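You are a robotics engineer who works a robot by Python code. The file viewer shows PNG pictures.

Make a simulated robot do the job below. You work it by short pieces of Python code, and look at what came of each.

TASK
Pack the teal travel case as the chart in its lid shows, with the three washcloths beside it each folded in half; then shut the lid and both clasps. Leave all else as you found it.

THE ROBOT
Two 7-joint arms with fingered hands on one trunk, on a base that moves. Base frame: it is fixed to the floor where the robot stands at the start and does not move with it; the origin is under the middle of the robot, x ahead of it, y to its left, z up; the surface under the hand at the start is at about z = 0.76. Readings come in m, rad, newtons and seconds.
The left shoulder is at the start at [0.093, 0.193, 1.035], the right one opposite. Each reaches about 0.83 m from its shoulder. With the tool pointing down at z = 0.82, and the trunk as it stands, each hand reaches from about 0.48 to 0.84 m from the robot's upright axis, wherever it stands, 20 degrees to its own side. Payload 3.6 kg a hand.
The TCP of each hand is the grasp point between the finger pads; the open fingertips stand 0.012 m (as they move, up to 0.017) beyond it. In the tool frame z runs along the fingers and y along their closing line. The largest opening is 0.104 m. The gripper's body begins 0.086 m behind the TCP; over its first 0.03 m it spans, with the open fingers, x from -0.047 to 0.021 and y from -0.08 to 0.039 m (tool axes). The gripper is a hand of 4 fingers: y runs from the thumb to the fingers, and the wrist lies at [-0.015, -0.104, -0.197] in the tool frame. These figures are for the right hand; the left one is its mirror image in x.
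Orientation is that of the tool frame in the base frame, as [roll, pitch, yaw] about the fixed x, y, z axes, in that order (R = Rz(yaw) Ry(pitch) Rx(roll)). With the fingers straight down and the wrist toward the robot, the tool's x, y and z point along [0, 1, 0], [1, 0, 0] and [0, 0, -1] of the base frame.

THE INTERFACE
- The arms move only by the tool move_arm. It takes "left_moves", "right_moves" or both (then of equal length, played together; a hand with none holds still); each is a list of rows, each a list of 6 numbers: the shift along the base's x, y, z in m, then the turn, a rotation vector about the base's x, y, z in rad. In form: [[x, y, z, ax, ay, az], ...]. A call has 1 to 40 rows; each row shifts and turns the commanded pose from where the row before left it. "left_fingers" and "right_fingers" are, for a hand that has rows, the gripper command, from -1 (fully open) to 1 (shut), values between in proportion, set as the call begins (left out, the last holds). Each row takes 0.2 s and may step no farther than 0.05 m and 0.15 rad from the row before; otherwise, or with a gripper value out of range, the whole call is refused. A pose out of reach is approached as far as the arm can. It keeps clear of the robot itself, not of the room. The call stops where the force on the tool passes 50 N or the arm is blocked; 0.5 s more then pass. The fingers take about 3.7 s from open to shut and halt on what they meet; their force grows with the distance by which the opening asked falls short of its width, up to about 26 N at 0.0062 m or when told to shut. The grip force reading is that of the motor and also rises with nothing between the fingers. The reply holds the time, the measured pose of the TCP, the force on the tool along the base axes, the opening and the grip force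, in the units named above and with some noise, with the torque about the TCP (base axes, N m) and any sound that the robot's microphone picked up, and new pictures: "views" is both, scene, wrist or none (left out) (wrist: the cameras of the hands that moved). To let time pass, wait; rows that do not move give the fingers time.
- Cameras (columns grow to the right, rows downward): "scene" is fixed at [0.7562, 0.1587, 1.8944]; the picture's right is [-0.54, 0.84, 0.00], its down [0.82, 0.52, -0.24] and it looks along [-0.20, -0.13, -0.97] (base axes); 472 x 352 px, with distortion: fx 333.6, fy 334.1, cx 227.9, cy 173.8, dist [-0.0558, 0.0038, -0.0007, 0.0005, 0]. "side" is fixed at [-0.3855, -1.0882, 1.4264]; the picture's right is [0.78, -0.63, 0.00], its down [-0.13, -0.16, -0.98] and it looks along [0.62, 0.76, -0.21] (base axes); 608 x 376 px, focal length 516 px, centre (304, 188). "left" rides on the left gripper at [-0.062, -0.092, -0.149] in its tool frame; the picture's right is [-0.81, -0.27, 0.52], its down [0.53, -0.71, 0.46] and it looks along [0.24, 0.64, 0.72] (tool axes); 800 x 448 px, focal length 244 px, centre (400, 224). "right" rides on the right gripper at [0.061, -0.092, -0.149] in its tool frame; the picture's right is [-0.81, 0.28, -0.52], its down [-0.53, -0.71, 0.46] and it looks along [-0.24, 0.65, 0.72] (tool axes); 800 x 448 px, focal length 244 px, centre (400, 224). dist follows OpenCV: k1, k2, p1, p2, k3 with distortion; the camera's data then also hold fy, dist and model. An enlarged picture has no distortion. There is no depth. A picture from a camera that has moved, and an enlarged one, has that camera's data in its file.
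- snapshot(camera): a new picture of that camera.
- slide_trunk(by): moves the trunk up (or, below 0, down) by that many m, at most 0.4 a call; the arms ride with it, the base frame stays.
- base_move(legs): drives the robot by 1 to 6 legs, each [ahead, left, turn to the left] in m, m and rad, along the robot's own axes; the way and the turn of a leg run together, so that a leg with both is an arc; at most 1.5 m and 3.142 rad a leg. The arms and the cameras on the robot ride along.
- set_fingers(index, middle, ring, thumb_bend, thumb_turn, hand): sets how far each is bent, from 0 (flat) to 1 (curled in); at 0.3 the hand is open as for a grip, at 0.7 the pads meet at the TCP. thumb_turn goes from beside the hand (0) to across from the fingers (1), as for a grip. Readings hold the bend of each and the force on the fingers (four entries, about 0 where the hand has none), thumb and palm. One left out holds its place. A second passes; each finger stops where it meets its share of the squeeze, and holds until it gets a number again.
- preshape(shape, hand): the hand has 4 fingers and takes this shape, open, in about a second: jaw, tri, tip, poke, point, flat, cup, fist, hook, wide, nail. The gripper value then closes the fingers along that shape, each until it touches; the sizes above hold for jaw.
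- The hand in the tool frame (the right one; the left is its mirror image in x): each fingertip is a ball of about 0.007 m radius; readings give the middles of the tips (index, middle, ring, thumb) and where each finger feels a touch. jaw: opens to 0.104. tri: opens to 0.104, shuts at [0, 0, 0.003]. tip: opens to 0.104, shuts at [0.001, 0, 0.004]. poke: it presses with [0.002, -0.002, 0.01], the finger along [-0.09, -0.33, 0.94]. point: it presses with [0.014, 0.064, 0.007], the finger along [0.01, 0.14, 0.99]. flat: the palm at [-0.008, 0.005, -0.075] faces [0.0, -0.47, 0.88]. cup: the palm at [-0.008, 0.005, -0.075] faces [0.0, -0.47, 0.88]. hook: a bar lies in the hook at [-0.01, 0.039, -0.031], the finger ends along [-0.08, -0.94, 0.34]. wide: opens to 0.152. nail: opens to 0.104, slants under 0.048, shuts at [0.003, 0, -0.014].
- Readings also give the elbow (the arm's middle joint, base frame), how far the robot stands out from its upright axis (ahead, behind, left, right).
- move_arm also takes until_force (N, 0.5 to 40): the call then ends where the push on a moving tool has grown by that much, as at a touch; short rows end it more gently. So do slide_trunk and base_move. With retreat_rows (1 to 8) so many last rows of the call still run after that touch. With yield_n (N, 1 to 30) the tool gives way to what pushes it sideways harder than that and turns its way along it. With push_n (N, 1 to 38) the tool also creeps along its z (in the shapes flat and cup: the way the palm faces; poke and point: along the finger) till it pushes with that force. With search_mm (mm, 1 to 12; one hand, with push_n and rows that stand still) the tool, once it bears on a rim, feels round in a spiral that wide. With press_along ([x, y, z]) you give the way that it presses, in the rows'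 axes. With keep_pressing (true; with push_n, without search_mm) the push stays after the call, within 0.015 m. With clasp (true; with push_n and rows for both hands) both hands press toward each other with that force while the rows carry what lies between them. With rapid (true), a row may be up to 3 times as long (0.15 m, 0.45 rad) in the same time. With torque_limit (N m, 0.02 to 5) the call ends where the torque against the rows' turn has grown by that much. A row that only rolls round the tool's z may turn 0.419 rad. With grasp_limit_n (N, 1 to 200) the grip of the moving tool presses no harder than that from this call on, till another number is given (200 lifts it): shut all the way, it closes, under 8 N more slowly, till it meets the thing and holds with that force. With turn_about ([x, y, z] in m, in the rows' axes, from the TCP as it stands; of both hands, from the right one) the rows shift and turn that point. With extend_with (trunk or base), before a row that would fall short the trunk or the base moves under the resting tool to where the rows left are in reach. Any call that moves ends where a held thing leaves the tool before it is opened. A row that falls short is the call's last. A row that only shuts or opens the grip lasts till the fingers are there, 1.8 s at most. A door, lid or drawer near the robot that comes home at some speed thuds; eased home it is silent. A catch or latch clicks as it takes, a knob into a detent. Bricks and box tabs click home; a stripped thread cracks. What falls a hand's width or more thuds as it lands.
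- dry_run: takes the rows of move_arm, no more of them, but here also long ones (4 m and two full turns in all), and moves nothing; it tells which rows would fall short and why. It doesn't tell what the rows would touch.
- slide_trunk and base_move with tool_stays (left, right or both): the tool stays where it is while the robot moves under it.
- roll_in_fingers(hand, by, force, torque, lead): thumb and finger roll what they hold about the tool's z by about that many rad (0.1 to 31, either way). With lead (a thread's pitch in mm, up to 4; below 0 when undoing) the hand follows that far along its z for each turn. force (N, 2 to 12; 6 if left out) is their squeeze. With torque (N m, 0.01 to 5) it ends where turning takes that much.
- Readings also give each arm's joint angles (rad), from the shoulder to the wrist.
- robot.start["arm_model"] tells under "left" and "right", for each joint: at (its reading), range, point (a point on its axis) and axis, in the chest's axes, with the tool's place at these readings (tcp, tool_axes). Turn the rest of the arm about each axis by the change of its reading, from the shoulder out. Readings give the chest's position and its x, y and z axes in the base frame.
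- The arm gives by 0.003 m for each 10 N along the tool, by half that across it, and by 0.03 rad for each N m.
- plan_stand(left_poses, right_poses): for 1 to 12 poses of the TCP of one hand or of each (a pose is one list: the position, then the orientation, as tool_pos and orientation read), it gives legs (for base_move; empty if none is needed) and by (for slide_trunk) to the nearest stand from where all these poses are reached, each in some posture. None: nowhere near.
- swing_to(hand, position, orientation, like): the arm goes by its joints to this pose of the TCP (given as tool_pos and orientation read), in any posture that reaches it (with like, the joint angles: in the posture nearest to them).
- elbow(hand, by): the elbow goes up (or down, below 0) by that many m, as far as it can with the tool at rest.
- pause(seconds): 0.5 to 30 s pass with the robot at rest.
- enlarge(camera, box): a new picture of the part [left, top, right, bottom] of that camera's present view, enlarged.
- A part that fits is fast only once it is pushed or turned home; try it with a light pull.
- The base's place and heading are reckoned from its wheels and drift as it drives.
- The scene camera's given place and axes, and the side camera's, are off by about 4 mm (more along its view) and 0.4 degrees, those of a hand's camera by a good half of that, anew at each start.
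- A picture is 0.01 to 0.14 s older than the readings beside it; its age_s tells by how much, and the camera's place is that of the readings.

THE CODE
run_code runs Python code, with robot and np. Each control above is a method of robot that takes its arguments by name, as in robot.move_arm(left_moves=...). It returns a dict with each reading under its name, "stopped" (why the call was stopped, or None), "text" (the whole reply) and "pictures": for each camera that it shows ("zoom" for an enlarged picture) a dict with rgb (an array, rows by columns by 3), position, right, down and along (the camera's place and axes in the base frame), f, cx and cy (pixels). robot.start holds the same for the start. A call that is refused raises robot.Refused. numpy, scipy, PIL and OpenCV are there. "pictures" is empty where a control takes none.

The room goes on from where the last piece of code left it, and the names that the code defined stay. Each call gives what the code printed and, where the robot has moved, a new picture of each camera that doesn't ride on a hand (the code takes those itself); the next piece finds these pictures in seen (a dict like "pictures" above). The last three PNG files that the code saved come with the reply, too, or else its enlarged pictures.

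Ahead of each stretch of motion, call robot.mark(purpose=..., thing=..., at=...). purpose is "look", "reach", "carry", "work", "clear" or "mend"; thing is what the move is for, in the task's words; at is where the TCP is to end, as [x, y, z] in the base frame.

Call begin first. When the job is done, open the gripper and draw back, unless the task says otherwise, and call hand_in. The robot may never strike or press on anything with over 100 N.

Request:
begin()

```text
The code runs in /workdir/runs/start0.
clock: 0.0
left_tool_pos: [0.494, 0.2831, 1.2503]
left_orientation: [-3.142, -0.002, 1.569]
left_ft_force: [0.0, 0.0, 0.0]
left_ft_torque: [0.0, 0.0, 0.0]
left_gripper_width: 0.1036
left_gripper_force: 0.0
left_shape: jaw
left_bend: [0.3, 0.3, 0.3, 0.3, 0.97]
left_finger forces: [0.1, 0.1, 0.0, 0.0, 0.0, 0.1]
left_fingertips: [[-0.0065, 0.0584, 0.003], [0.0114, 0.0585, 0.0041], [0.0283, 0.0601, 0.0001], [0.0008, -0.0591, 0.0022]]
left_joint angles: [0.208, 2.358, 1.223, 1.264, 1.895, -1.695, 0.436]
left_elbow: [0.201, 0.394, 1.25]
right_tool_pos: [0.4442, -0.197, 1.252]
right_orientation: [-3.14, 0.002, 1.569]
right_ft_force: [0.0, 0.0, 0.0]
right_ft_torque: [0.0, 0.0, 0.0]
right_gripper_width: 0.1036
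right_gripper_force: 0.0
right_shape: jaw
right_bend: [0.3, 0.3, 0.3, 0.3, 0.97]
right_finger forces: [0.0, 0.0, 0.0, 0.0, 0.0, 0.1]
right_fingertips: [[0.0064, 0.0578, 0.003], [-0.0109, 0.0588, 0.004], [-0.0287, 0.0586, -0.0004], [0.0005, -0.0593, 0.0018]]
right_joint angles: [0.211, 2.403, 1.391, 1.478, -1.215, 1.77, -2.398]
right_elbow: [0.2, -0.381, 1.261]
trunk travel left (down, up): [-0.262, 0.274]
robot x, y, heading: [-0.0011, 0.0005, -0.001]
stands out: [0.57, 0.29, 0.46, 0.45]
chest position: [0.0773, -0.0, 1.0464]
chest axes: [[0.8077, 0.0, -0.5896], [0.0, 1.0, 0.0], [0.5896, 0.0, 0.8077]]
at 0 s; pictures: scene, side
```

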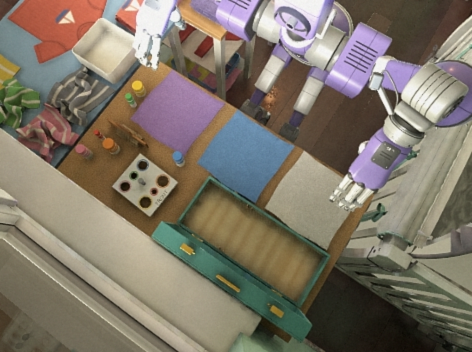

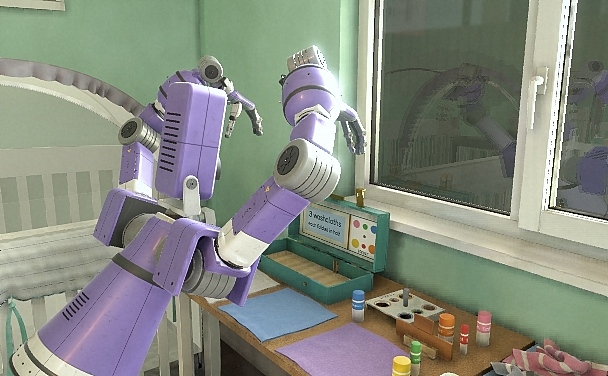

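```python
from PIL import Image
print(robot.start.keys())
for k,v in robot.start['pictures'].items():
    print(k,{a:(b if a!='rgb' else b.shape) for a,b in v.items()})
def save(p,name,scale=1):
    im=Image.fromarray(p['rgb'] if isinstance(p,dict) else p)
    if scale!=1: im=im.resize((int(im.width*scale),int(im.height*scale)),Image.LANCZOS)
    im.save(name)
r=robot.enlarge(camera='side',box=[290,190,400,280])
print(r['text'])
z1=r['pictures']['zoom'];save(z1,'a.png')
r=robot.enlarge(camera='side',box=[340,270,520,376])
z2=r['pictures']['zoom'];save(z2,'b.png')
r=robot.enlarge(camera='scene',box=[60,60,220,230])
z3=r['pictures']['zoom'];save(z3,'c.png')
print({a:(b if a!='rgb' else b.shape) for a,b in z3.items()})
```

```text
dict_keys(['stopped', 'text', 'clock', 'left_tool_pos', 'left_orientation', 'left_ft_force', 'left_ft_torque', 'left_gripper_width', 'left_gripper_force', 'left_shape', 'left_bend', 'left_finger forces', 'left_fingertips', 'left_joint angles', 'left_elbow', 'right_tool_pos', 'right_orientation', 'right_ft_force', 'right_ft_torque', 'right_gripper_width', 'right_gripper_force', 'right_shape', 'right_bend', 'right_finger forces', 'right_fingertips', 'right_joint angles', 'right_elbow', 'trunk travel left (down, up)', 'robot x, y, heading', 'stands out', 'chest position', 'chest axes', 'pictures', 'arm_model'])
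scene {'position': array([0.7562, 0.1587, 1.8944]), 'right': array([-0.5372,  0.8434,  0.    ]), 'down': array([ 0.8187,  0.5214, -0.2407]), 'along': array([-0.203 , -0.1293, -0.9706]), 'f': 333.6, 'cx': 227.9, 'cy': 173.8, 'fy': 334.1, 'dist': array([-0.0558,  0.0038, -0.0007,  0.0005,  0.    ]), 'model': 'radial', 'age_s': 0.038, 'rgb': (352, 472, 3)}
right {'position': array([ 0.352 , -0.135 ,  1.4011]), 'right': array([ 0.2747, -0.8104,  0.5176]), 'down': array([-0.7142, -0.5323, -0.4544]), 'along': array([ 0.6437, -0.2449, -0.725 ]), 'f': 244.4, 'cx': 400.0, 'cy': 224.0, 'age_s': 0.054, 'rgb': (448, 800, 3)}
left {'position': array([0.4011, 0.2219, 1.399 ]), 'right': array([-0.2756, -0.8087, -0.5197]), 'down': array([-0.7124,  0.5348, -0.4545]), 'along': array([ 0.6454,  0.245 , -0.7234]), 'f': 244.4, 'cx': 400.0, 'cy': 224.0, 'age_s': 0.036, 'rgb': (448, 800, 3)}
side {'position': array([-0.3855, -1.0882,  1.4264]), 'right': array([ 0.7751, -0.6318,  0.    ]), 'down': array([-0.1337, -0.164 , -0.9774]), 'along': array([ 0.6175,  0.7576, -0.2116]), 'f': 516.5, 'cx': 304.0, 'cy': 188.0, 'age_s': 0.041, 'rgb': (376, 608, 3)}
4.18 times; it has an f, cx and cy of its own
{'position': array([0.7562, 0.1587, 1.8944]), 'right': array([-0.5372,  0.8434,  0.    ]), 'down': array([ 0.8187,  0.5214, -0.2407]), 'along': array([-0.203 , -0.1293, -0.9706]), 'f': 676.2, 'cx': 417.8, 'cy': 234.9, 'age_s': 0.038, 'rgb': (351, 472, 3)}
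at 0 s; pictures: a.png, b.png, c.png
```

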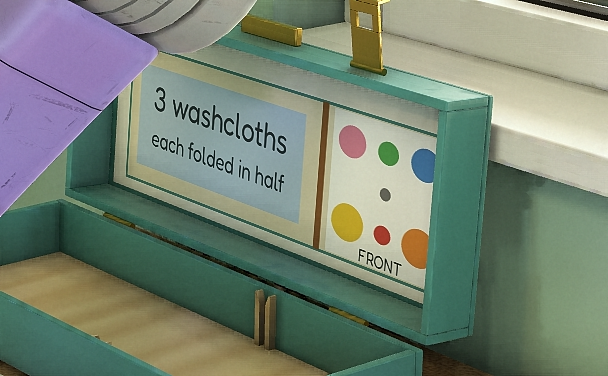

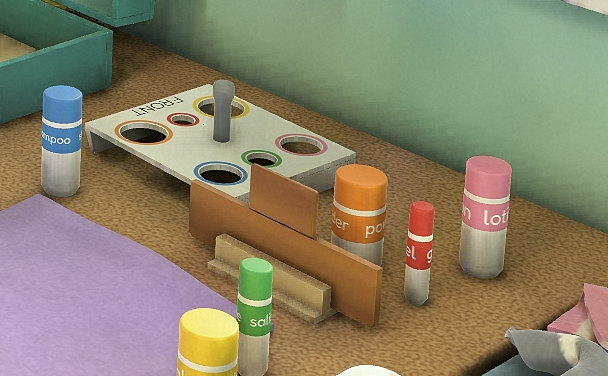

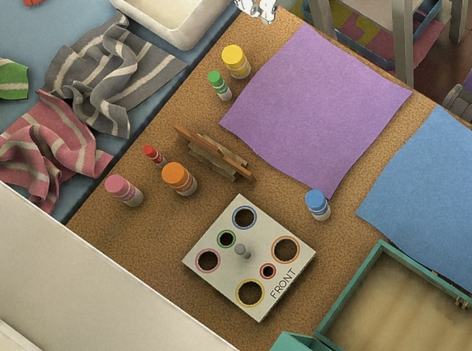

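```python
P0=robot.start['pictures']
save(P0['left'],'a.png',1.5);save(P0['right'],'b.png',1.5)
r=robot.enlarge(camera='scene',box=[140,160,350,350])
z4=r['pictures']['zoom'];save(z4,'c.png',2)
print(robot.start['arm_model'])
```

```text
{'left': {'at': [0.20682, 2.35742, 1.22417, 1.26327, 1.89595, -1.69402, 0.43598], 'range': [[-1.15192, 2.96706], [-0.40143, 2.56563], [-2.56563, 2.56563], [0.03491, 2.51327], [-2.86234, 2.86234], [-2.00713, 2.00713], [-3.00197, 3.00197]], 'point': [[0.02, 0.1246, 0.0], [0.02, 0.1926, 0.0], [0.0064, 0.2587, 0.0648], [-0.0197, 0.3936, 0.2372], [-0.0123, 0.3803, 0.3326], [0.0157, 0.2979, 0.5081], [0.0684, 0.2979, 0.4921]], 'axis': [[0.0, -1.0, 0.0], [0.9787, 0.0, 0.2054], [0.1454, -0.7063, -0.6928], [0.9697, 0.2405, -0.0417], [-0.1429, 0.4208, -0.8958], [-0.1222, -0.9057, -0.406], [-0.9572, -0.0007, 0.2896]], 'slides': [False, False, False, False, False, False, False], 'tcp': [0.2164, 0.2831, 0.4104], 'tool_axes': [[-0.0001, 1.0, 0.002], [0.8073, -0.0011, 0.5901], [0.5902, 0.0017, -0.8073]]}, 'right': {'at': [0.21084, 2.40402, 1.39068, 1.47899, -1.21545, 1.76976, -2.39896], 'range': [[-1.15192, 2.96706], [-0.40143, 2.56563], [-2.56563, 2.56563], [0.03491, 2.51327], [-2.86234, 2.86234], [-2.00713, 2.00713], [-3.00197, 3.00197]], 'point': [[0.02, -0.1246, 0.0], [0.02, -0.1926, 0.0], [0.0055, -0.2556, 0.0677], [-0.0273, -0.3812, 0.2458], [-0.0298, -0.3415, 0.3339], [-0.0254, -0.2116, 0.4804], [0.0272, -0.2117, 0.4643]], 'axis': [[0.0, -1.0, 0.0], [-0.9779, 0.0, -0.2092], [-0.1549, -0.6725, 0.7237], [-0.9873, 0.1326, -0.088], [0.0224, 0.6634, 0.748], [-0.1957, 0.7366, -0.6474], [0.9566, -0.0019, -0.2913]], 'slides': [False, False, False, False, False, False, False], 'tcp': [0.1752, -0.197, 0.3824], 'tool_axes': [[0.0018, 1.0, -0.0006], [0.8083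, -0.0011, 0.5887], [0.5887, -0.0015, -0.8083]]}}
at 0 s; pictures: a.png, b.png, c.png
```

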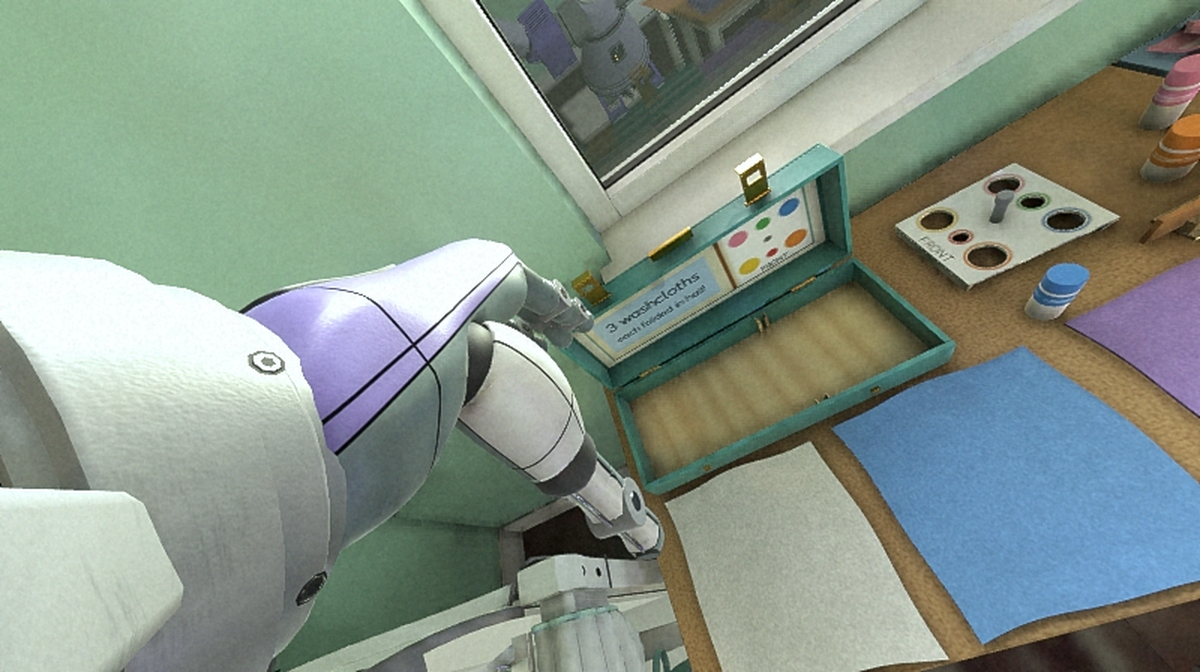

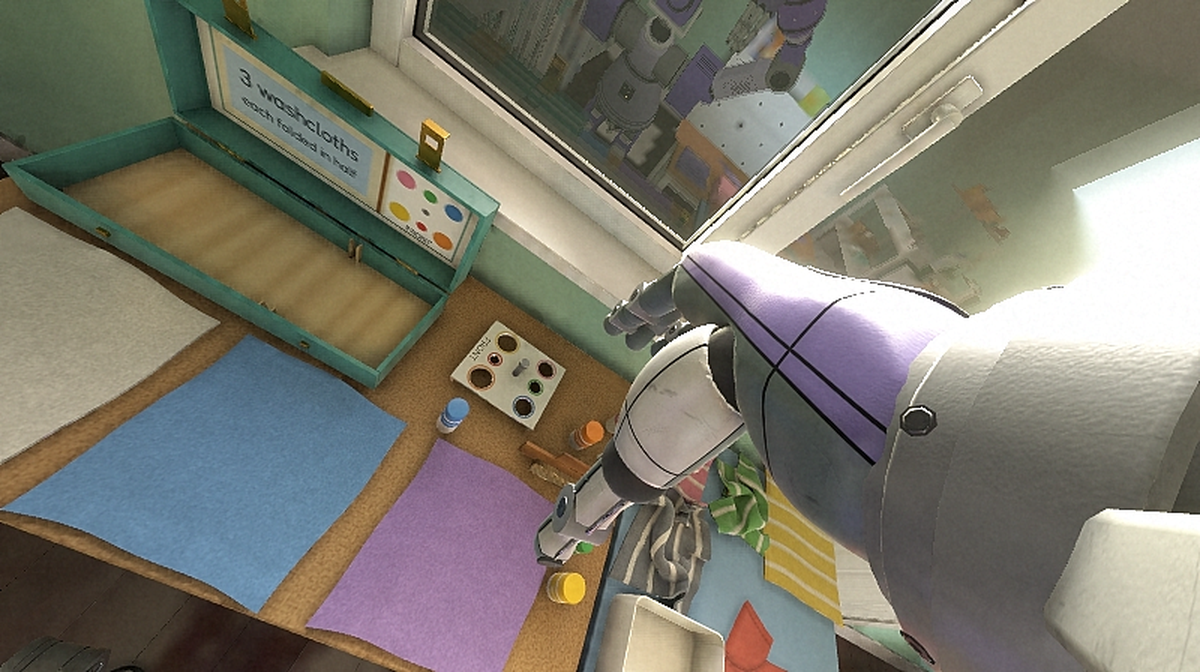

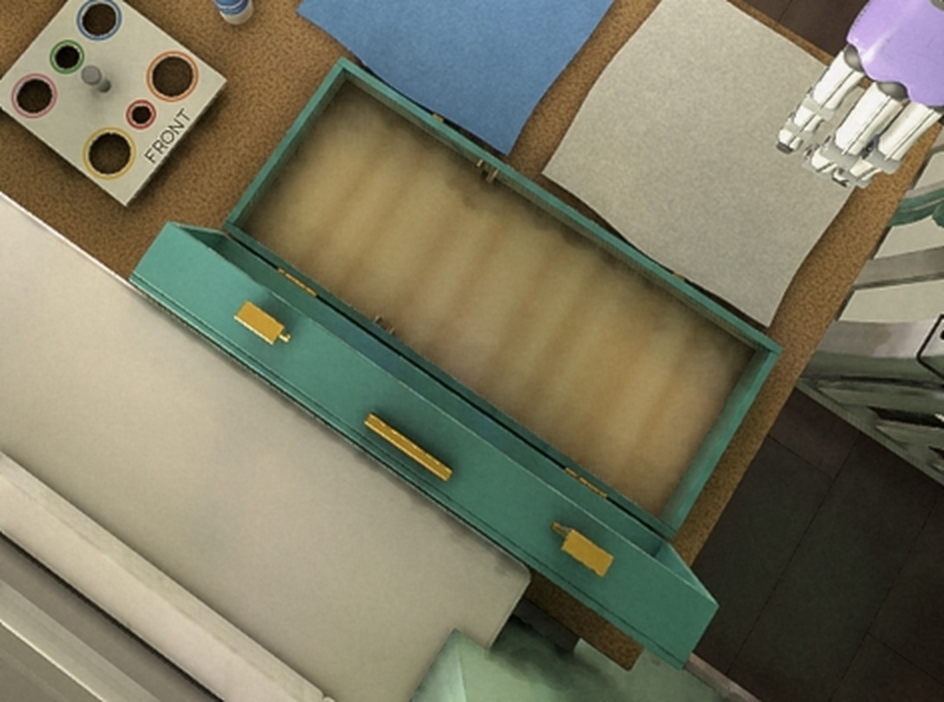

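```python
import cv2
from scipy.spatial.transform import Rotation as Rot
np.set_printoptions(precision=4,suppress=True,linewidth=160)
def camR(c): 
    R=np.array([c['right'],c['down'],c['along']],float)
    u,s,vt=np.linalg.svd(R); return u@vt
def proj(c,P):
    P=np.atleast_2d(np.asarray(P,float)); q=(P-c['position'])@camR(c).T
    x=q[:,0]/q[:,2];y=q[:,1]/q[:,2]
    if 'dist' in c:
        k1,k2,p1,p2,k3=c['dist'];r2=x*x+y*y;k=1+k1*r2+k2*r2*r2+k3*r2**3
        x,y=x*k+2*p1*x*y+p2*(r2+2*x*x),y*k+p1*(r2+2*y*y)+2*p2*x*y
    return np.c_[c['f']*x+c['cx'],c.get('fy',c['f'])*y+c['cy']]
def ray(c,uv):
    u,v=uv
    if 'dist' in c:
        K=np.array([[c['f'],0,c['cx']],[0,c.get('fy',c['f']),c['cy']],[0,0,1.]])
        x,y=cv2.undistortPoints(np.array([[[u,v]]],float),K,np.array(c['dist'],float))[0,0]
    else: x,y=(u-c['cx'])/c['f'],(v-c['cy'])/c['f']
    d=camR(c).T@np.array([x,y,1.]);return d/np.linalg.norm(d)
def onz(c,uv,z):
    d=ray(c,uv);return c['position']+d*(z-c['position'][2])/d[2]
def onax(c,uv,ax,val):
    d=ray(c,uv);return c['position']+d*(val-c['position'][ax])/d[ax]
def tri(*obs):
    A=np.zeros((3,3));b=np.zeros(3)
    for c,uv in obs:
        d=ray(c,uv);M=np.eye(3)-np.outer(d,d);A+=M;b+=M@c['position']
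    P=np.linalg.solve(A,b)
    e=[np.linalg.norm(np.cross(P-c['position'],ray(c,uv))) for c,uv in obs]
    return P,np.round(e,4)
def zoom(cam,box): return robot.enlarge(camera=cam,box=[int(round(b)) for b in box])['pictures']['zoom']
def ortho(cs,z,xr,yr,res=0.001,grid=0.05):
    # picture: up = +x, left = +y
    xs=np.arange(xr[1],xr[0],-res);ys=np.arange(yr[1],yr[0],-res)
    X,Y=np.meshgrid(xs,ys,indexing='ij');P=np.c_[X.ravel(),Y.ravel(),np.full(X.size,z)]
    out=np.zeros(X.shape+(3,),np.uint8)
    if isinstance(cs,dict): cs=[cs]
    for c in cs:
        uv=proj(c,P).astype(np.float32);h,w=c['rgb'].shape[:2]
        u=uv[:,0].reshape(X.shape);v=uv[:,1].reshape(X.shape)
        dep=((P-c['position'])@c['along']).reshape(X.shape)
        im=cv2.remap(c['rgb'],u-0.5,v-0.5,cv2.INTER_CUBIC)
        m=(u>1)&(v>1)&(u<w-1)&(v<h-1)&(dep>0)
        out[m]=im[m]
    if grid:
        o=out.copy()
        for x in np.arange(np.ceil(xr[0]/grid)*grid,xr[1],grid):
            r=int(round((xr[1]-x)/res));cv2.line(o,(0,r),(o.shape[1],r),(255,255,255),1)
        for y in np.arange(np.ceil(yr[0]/grid)*grid,yr[1],grid):
            r=int(round((yr[1]-y)/res));cv2.line(o,(r,0),(r,o.shape[0]),(255,255,255),1)
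        out=cv2.addWeighted(out,0.75,o,0.25,0)
        for x in np.arange(np.ceil(xr[0]/grid)*grid,xr[1],grid):
            r=int(round((xr[1]-x)/res));cv2.putText(out,'%.2f'%x,(0,r),0,0.4,(255,255,0),1)
        for y in np.arange(np.ceil(yr[0]/grid)*grid,yr[1],grid):
            r=int(round((yr[1]-y)/res));cv2.putText(out,'%.2f'%y,(r-15,12),0,0.4,(255,255,0),1)
    return out
def tiles(cam,box,w,h):
    out=[]
    for t in range(box[1],box[3],h-8):
        for l in range(box[0],box[2],w-8):
            W,H=(472,352) if cam=='scene' else ((608,376) if cam=='side' else (800,448))
            l2=min(l,W-w);t2=min(t,H-h)
            out.append(zoom(cam,[l2,t2,l2+w,t2+h]))
    return out
T0=tiles('scene',[50,50,390,350],118,88)
save(ortho(T0,0.76,(0.25,0.95),(-0.55,0.6)),'a.png')
print(robot.start['clock'])
```

```text
0.0
at 0 s; pictures: a.png
```

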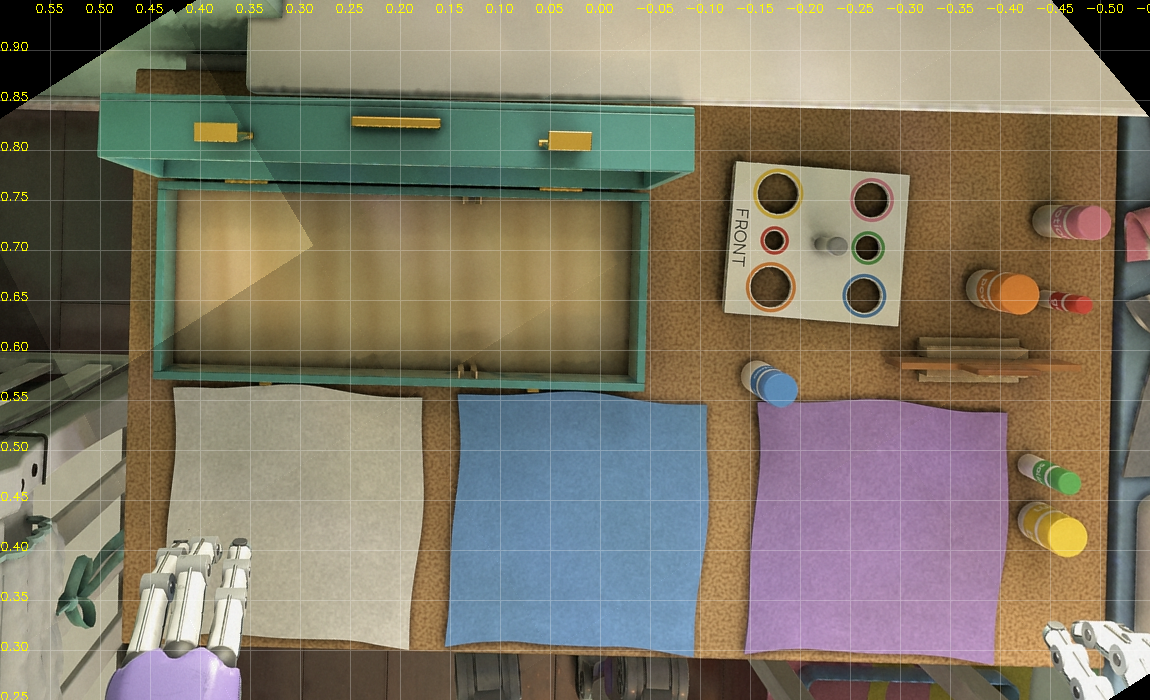

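```python
Z={}
def zat(cam,P,wpx,name=None,base=None):
    c=(base or P0)[cam];u,v=proj(c,P)[0];H,W=c['rgb'].shape[:2]
    h=wpx*H/W
    l=np.clip(u-wpx/2,0,W-wpx);t=np.clip(v-h/2,0,H-h)
    z=zoom(cam,[l,t,l+wpx,t+h])
    if name: Z[name]=z
    return z
def montage(zs,name,cols=2,scale=1):
    ims=[z['rgb'] if isinstance(z,dict) else z for z in zs]
    H=max(i.shape[0] for i in ims);W=max(i.shape[1] for i in ims)
    rows=(len(ims)+cols-1)//cols
    M=np.zeros((H*rows,W*cols,3),np.uint8)
    for k,i in enumerate(ims): M[k//cols*H:k//cols*H+i.shape[0],k%cols*W:k%cols*W+i.shape[1]]=i
    save(M,name,scale)
a=zat('right',[0.79,0.05,0.99],110,'clasp_r');b=zat('left',[0.79,0.05,0.99],110,'clasp_l');c=zat('side',[0.79,0.05,0.99],70,'clasp_s');d=zat('scene',[0.79,0.05,0.99],70,'clasp_t')
montage([a,b,c,d],'a.png')
a=zat('right',[0.57,0.1,0.8],130,'catch_r');b=zat('left',[0.57,0.1,0.8],130,'catch_l');c=zat('side',[0.57,0.1,0.8],90,'catch_s');d=zat('scene',[0.57,0.1,0.8],70,'catch_t')
montage([a,b,c,d],'b.png')
a=zat('right',[0.59,-0.38,0.79],130,'div_r');b=zat('left',[0.59,-0.38,0.79],130,'div_l');c=zat('side',[0.59,-0.38,0.79],90,'div_s');d=zat('scene',[0.59,-0.38,0.79],75,'div_t')
montage([a,b,c,d],'c.png')
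```

```text
at 0 s; pictures: a.png, b.png, c.png
```

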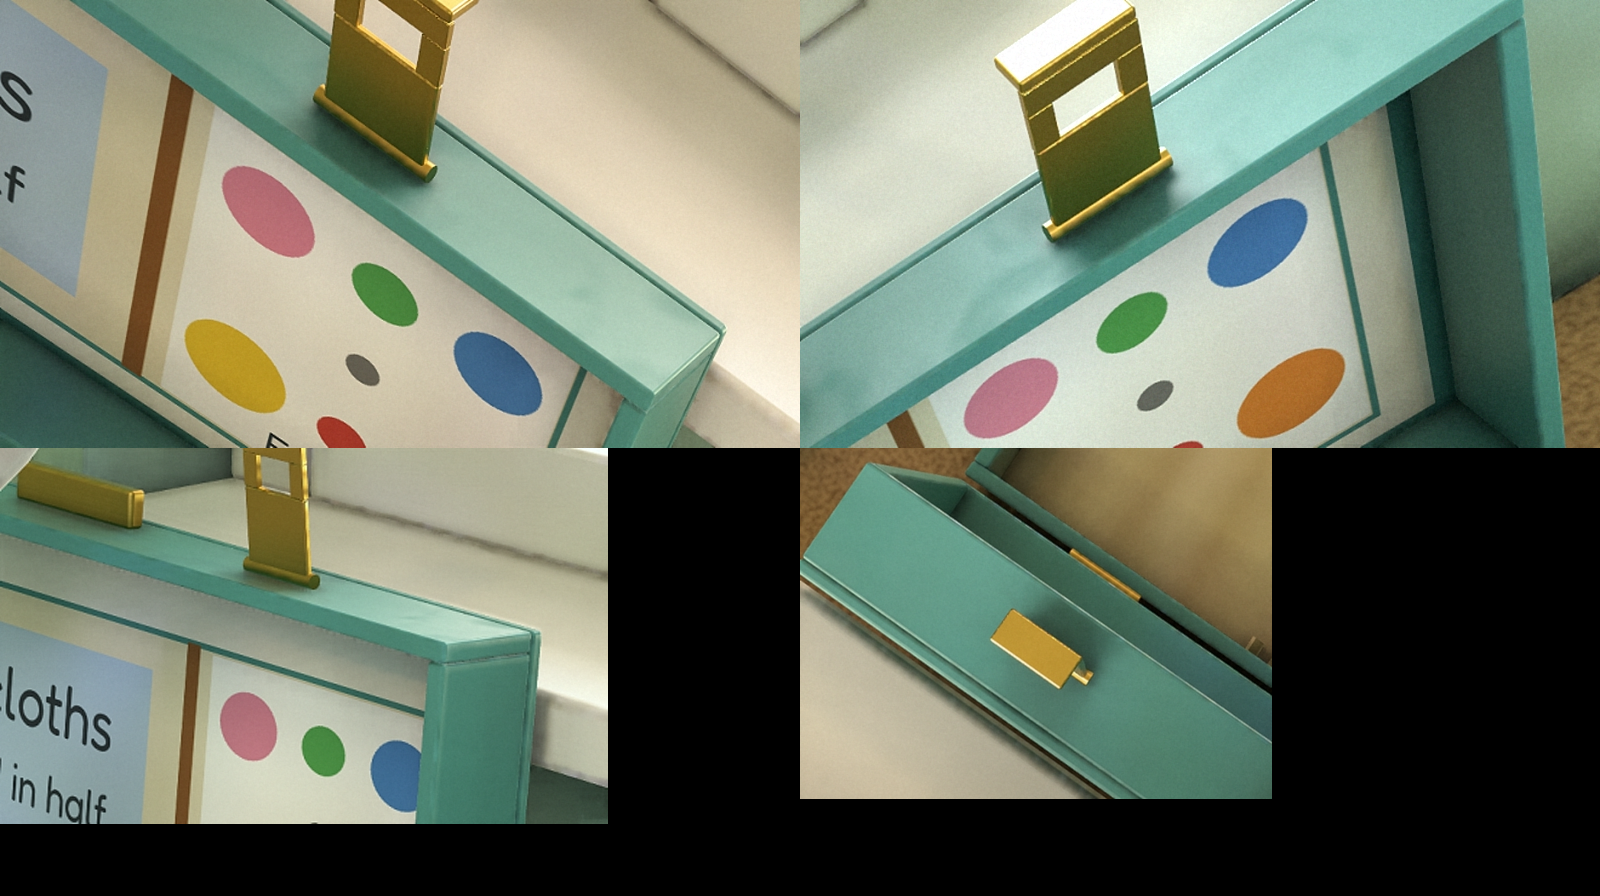

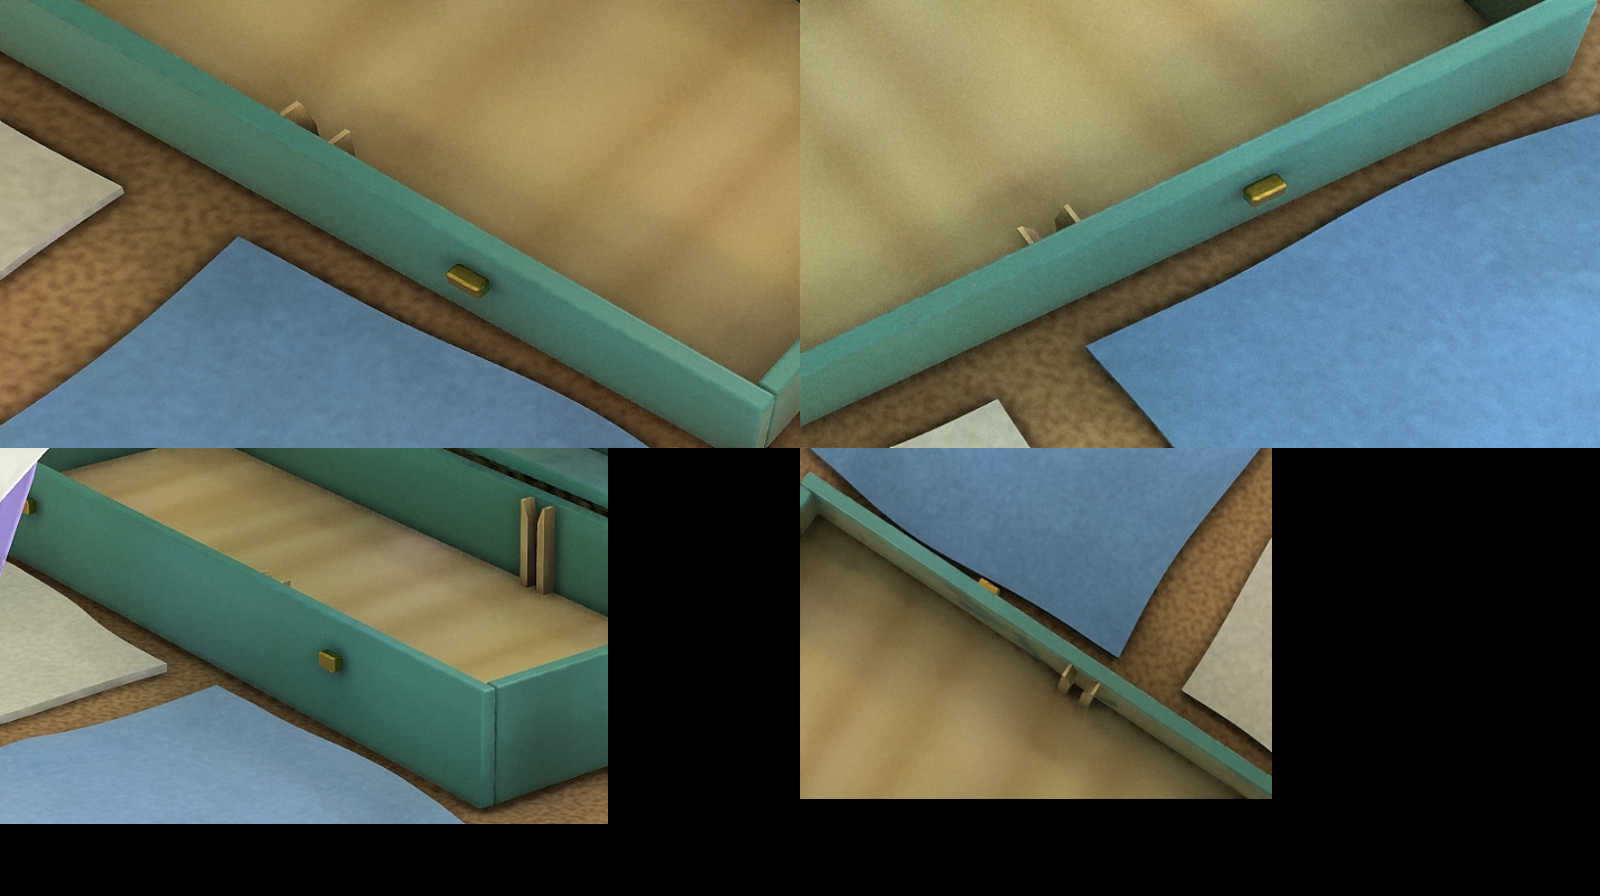

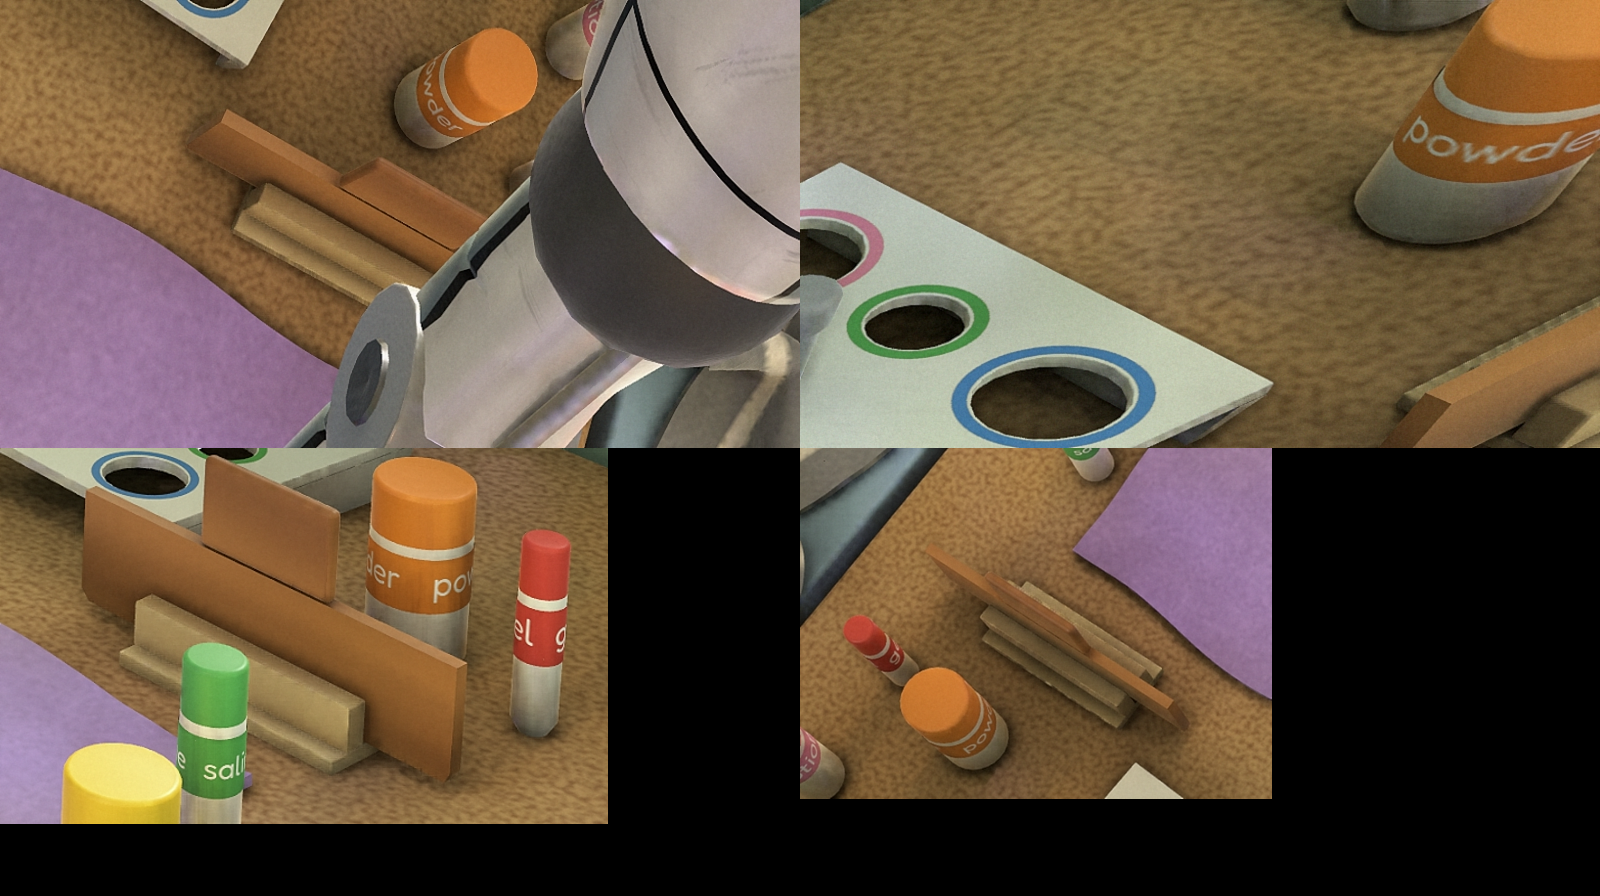

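```python
import time,pickle
def mosaic(cam,box=None,S=5,base=None):
    c=base if base is not None else robot.snapshot(camera=cam)['pictures'][cam]
    H,W=c['rgb'].shape[:2]
    if box is None: box=[0,0,W,H]
    box=[int(max(0,box[0])),int(max(0,box[1])),int(min(W,box[2])),int(min(H,box[3]))]
    w=int(W/S);h=int(H/S)
    f=c['f']*S
    V=dict(position=c['position'].copy(),right=c['right'].copy(),down=c['down'].copy(),along=c['along'].copy(),f=f,cx=(c['cx']-box[0])*S,cy=(c['cy']-box[1])*S,cam=cam)
    out=np.zeros((int((box[3]-box[1])*S),int((box[2]-box[0])*S),3),np.uint8)
    for t in range(box[1],box[3]-5 if box[3]-box[1]>10 else box[3],h-6):
        for l in range(box[0],box[2]-5,w-6):
            l2=min(l,W-w);t2=min(t,H-h)
            z=zoom(cam,[l2,t2,l2+w,t2+h])
            s=f/z['f']
            M=np.array([[s,0,V['cx']-s*z['cx']+0.5*s-0.5],[0,s,V['cy']-s*z['cy']+0.5*s-0.5]])
            im=cv2.warpAffine(z['rgb'],M,(out.shape[1],out.shape[0]),flags=cv2.INTER_CUBIC)
            m=np.zeros(z['rgb'].shape[:2],np.uint8);m[3:-3,3:-3]=1
            m=cv2.warpAffine(m,M,(out.shape[1],out.shape[0]),flags=cv2.INTER_NEAREST)>0
            out[m]=im[m]
    V['rgb']=out
    return V
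t=time.time()
M0={}
M0['scene']=mosaic('scene',[50,50,400,352],6)
M0['side']=mosaic('side',[190,170,540,376],6)
print(time.time()-t)
M0['left']=mosaic('left',[350,20,800,448],5)
M0['right']=mosaic('right',[0,0,450,448],5)
print(time.time()-t)
pickle.dump(M0,open('M0.pkl','wb'))
save(M0['side'],'a.png',0.7);save(M0['left'],'b.png',0.6);save(M0['right'],'c.png',0.6)
for k in M0: print(k,M0[k]['rgb'].shape,M0[k]['position'],M0[k]['along'])
```

```text
28.142534255981445
60.25362014770508
scene (1812, 2100, 3) [0.7562 0.1587 1.8944] [-0.203  -0.1293 -0.9706]
side (1236, 2100, 3) [-0.3855 -1.0882  1.4264] [ 0.6175  0.7576 -0.2116]
left (2140, 2250, 3) [0.4011 0.2219 1.399 ] [ 0.6454  0.245  -0.7234]
right (2240, 2250, 3) [ 0.352  -0.135   1.4011] [ 0.6437 -0.2449 -0.725 ]
at 0 s; pictures: a.png, b.png, c.png
```

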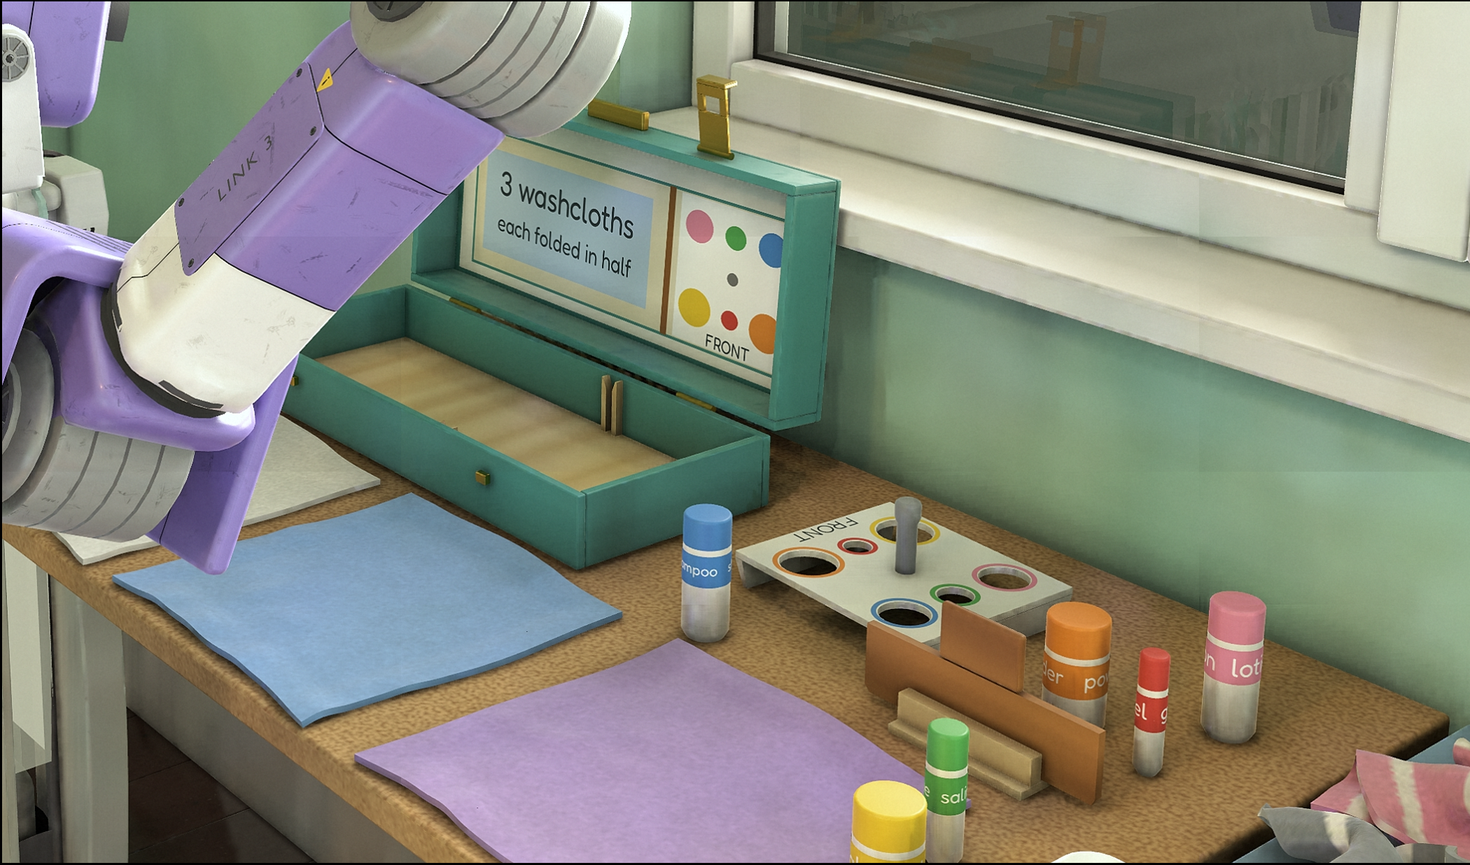

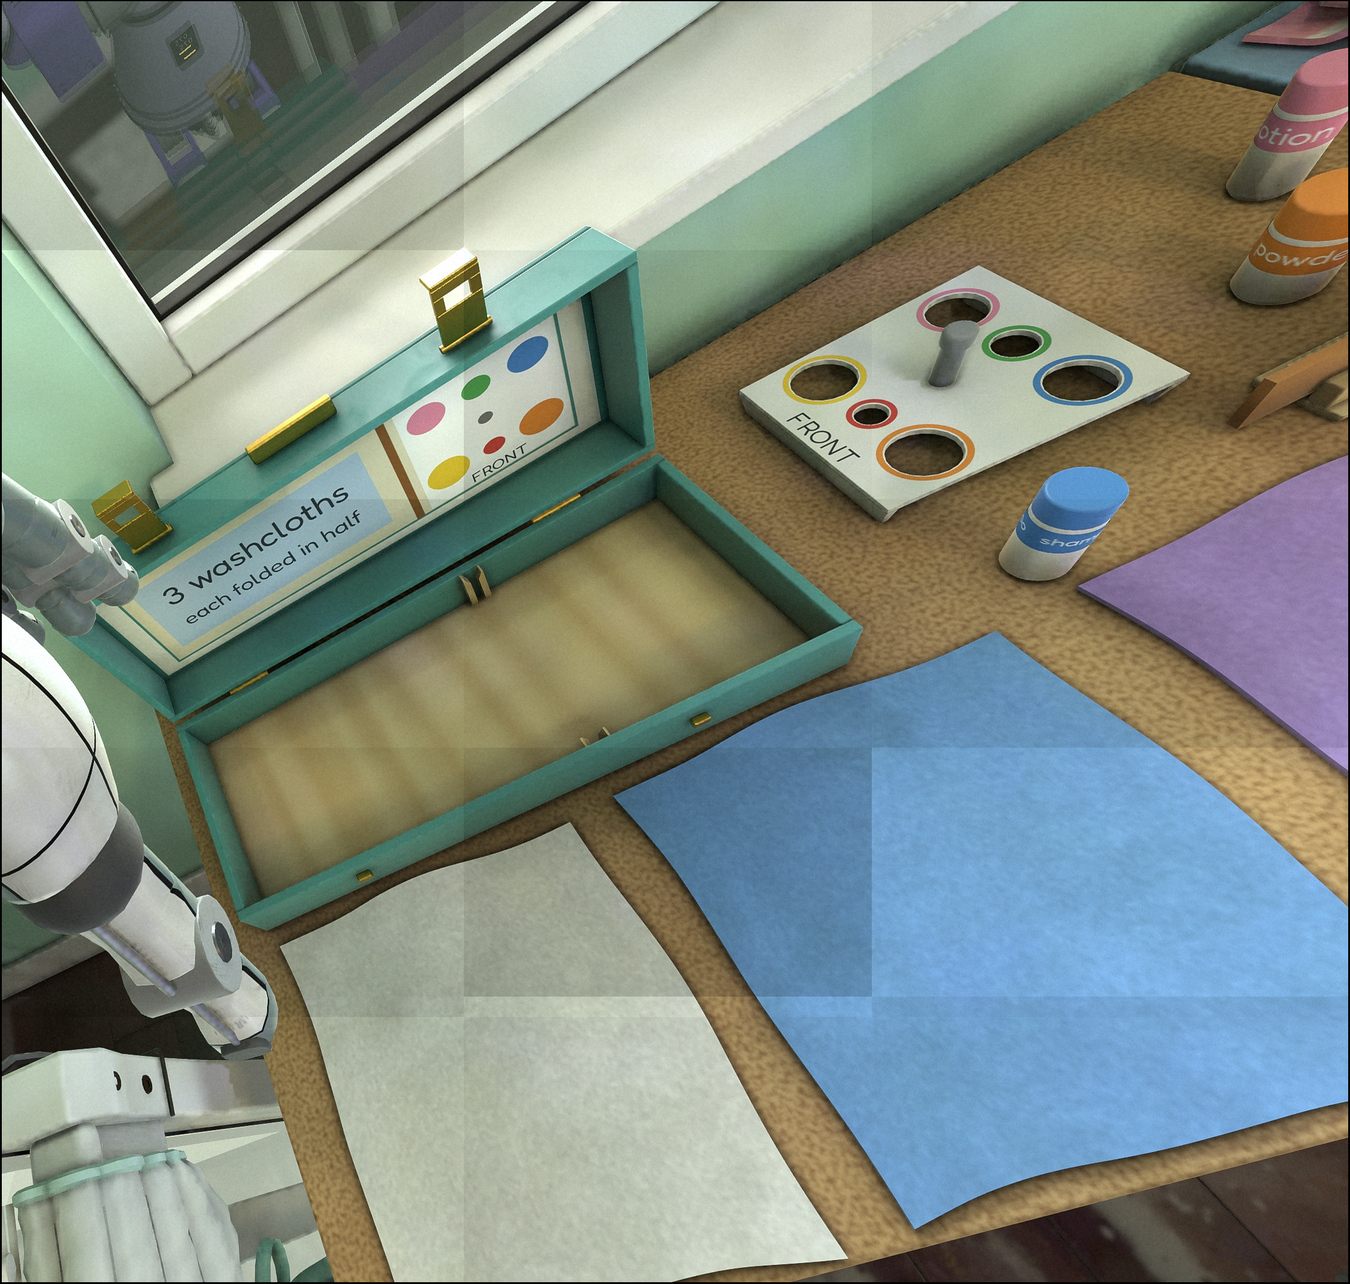

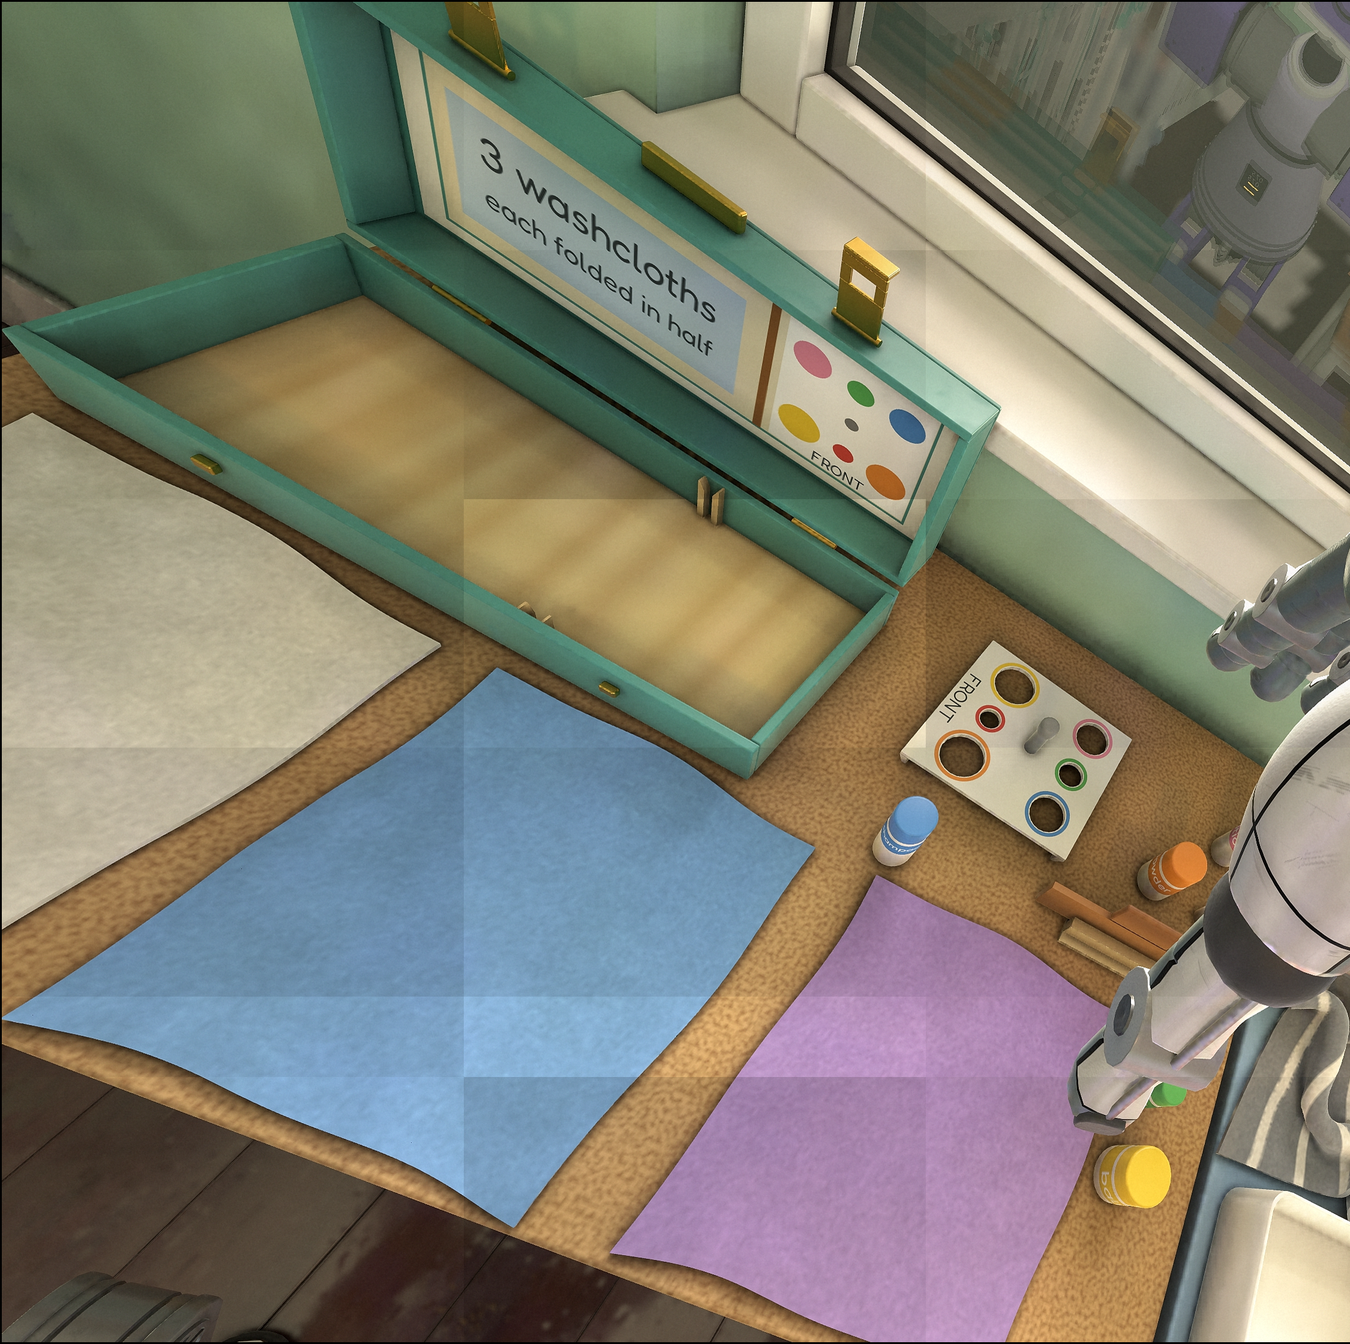

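```python
save(M0['scene'],'a.png',0.7)
```

```text
at 0 s; pictures: a.png
```

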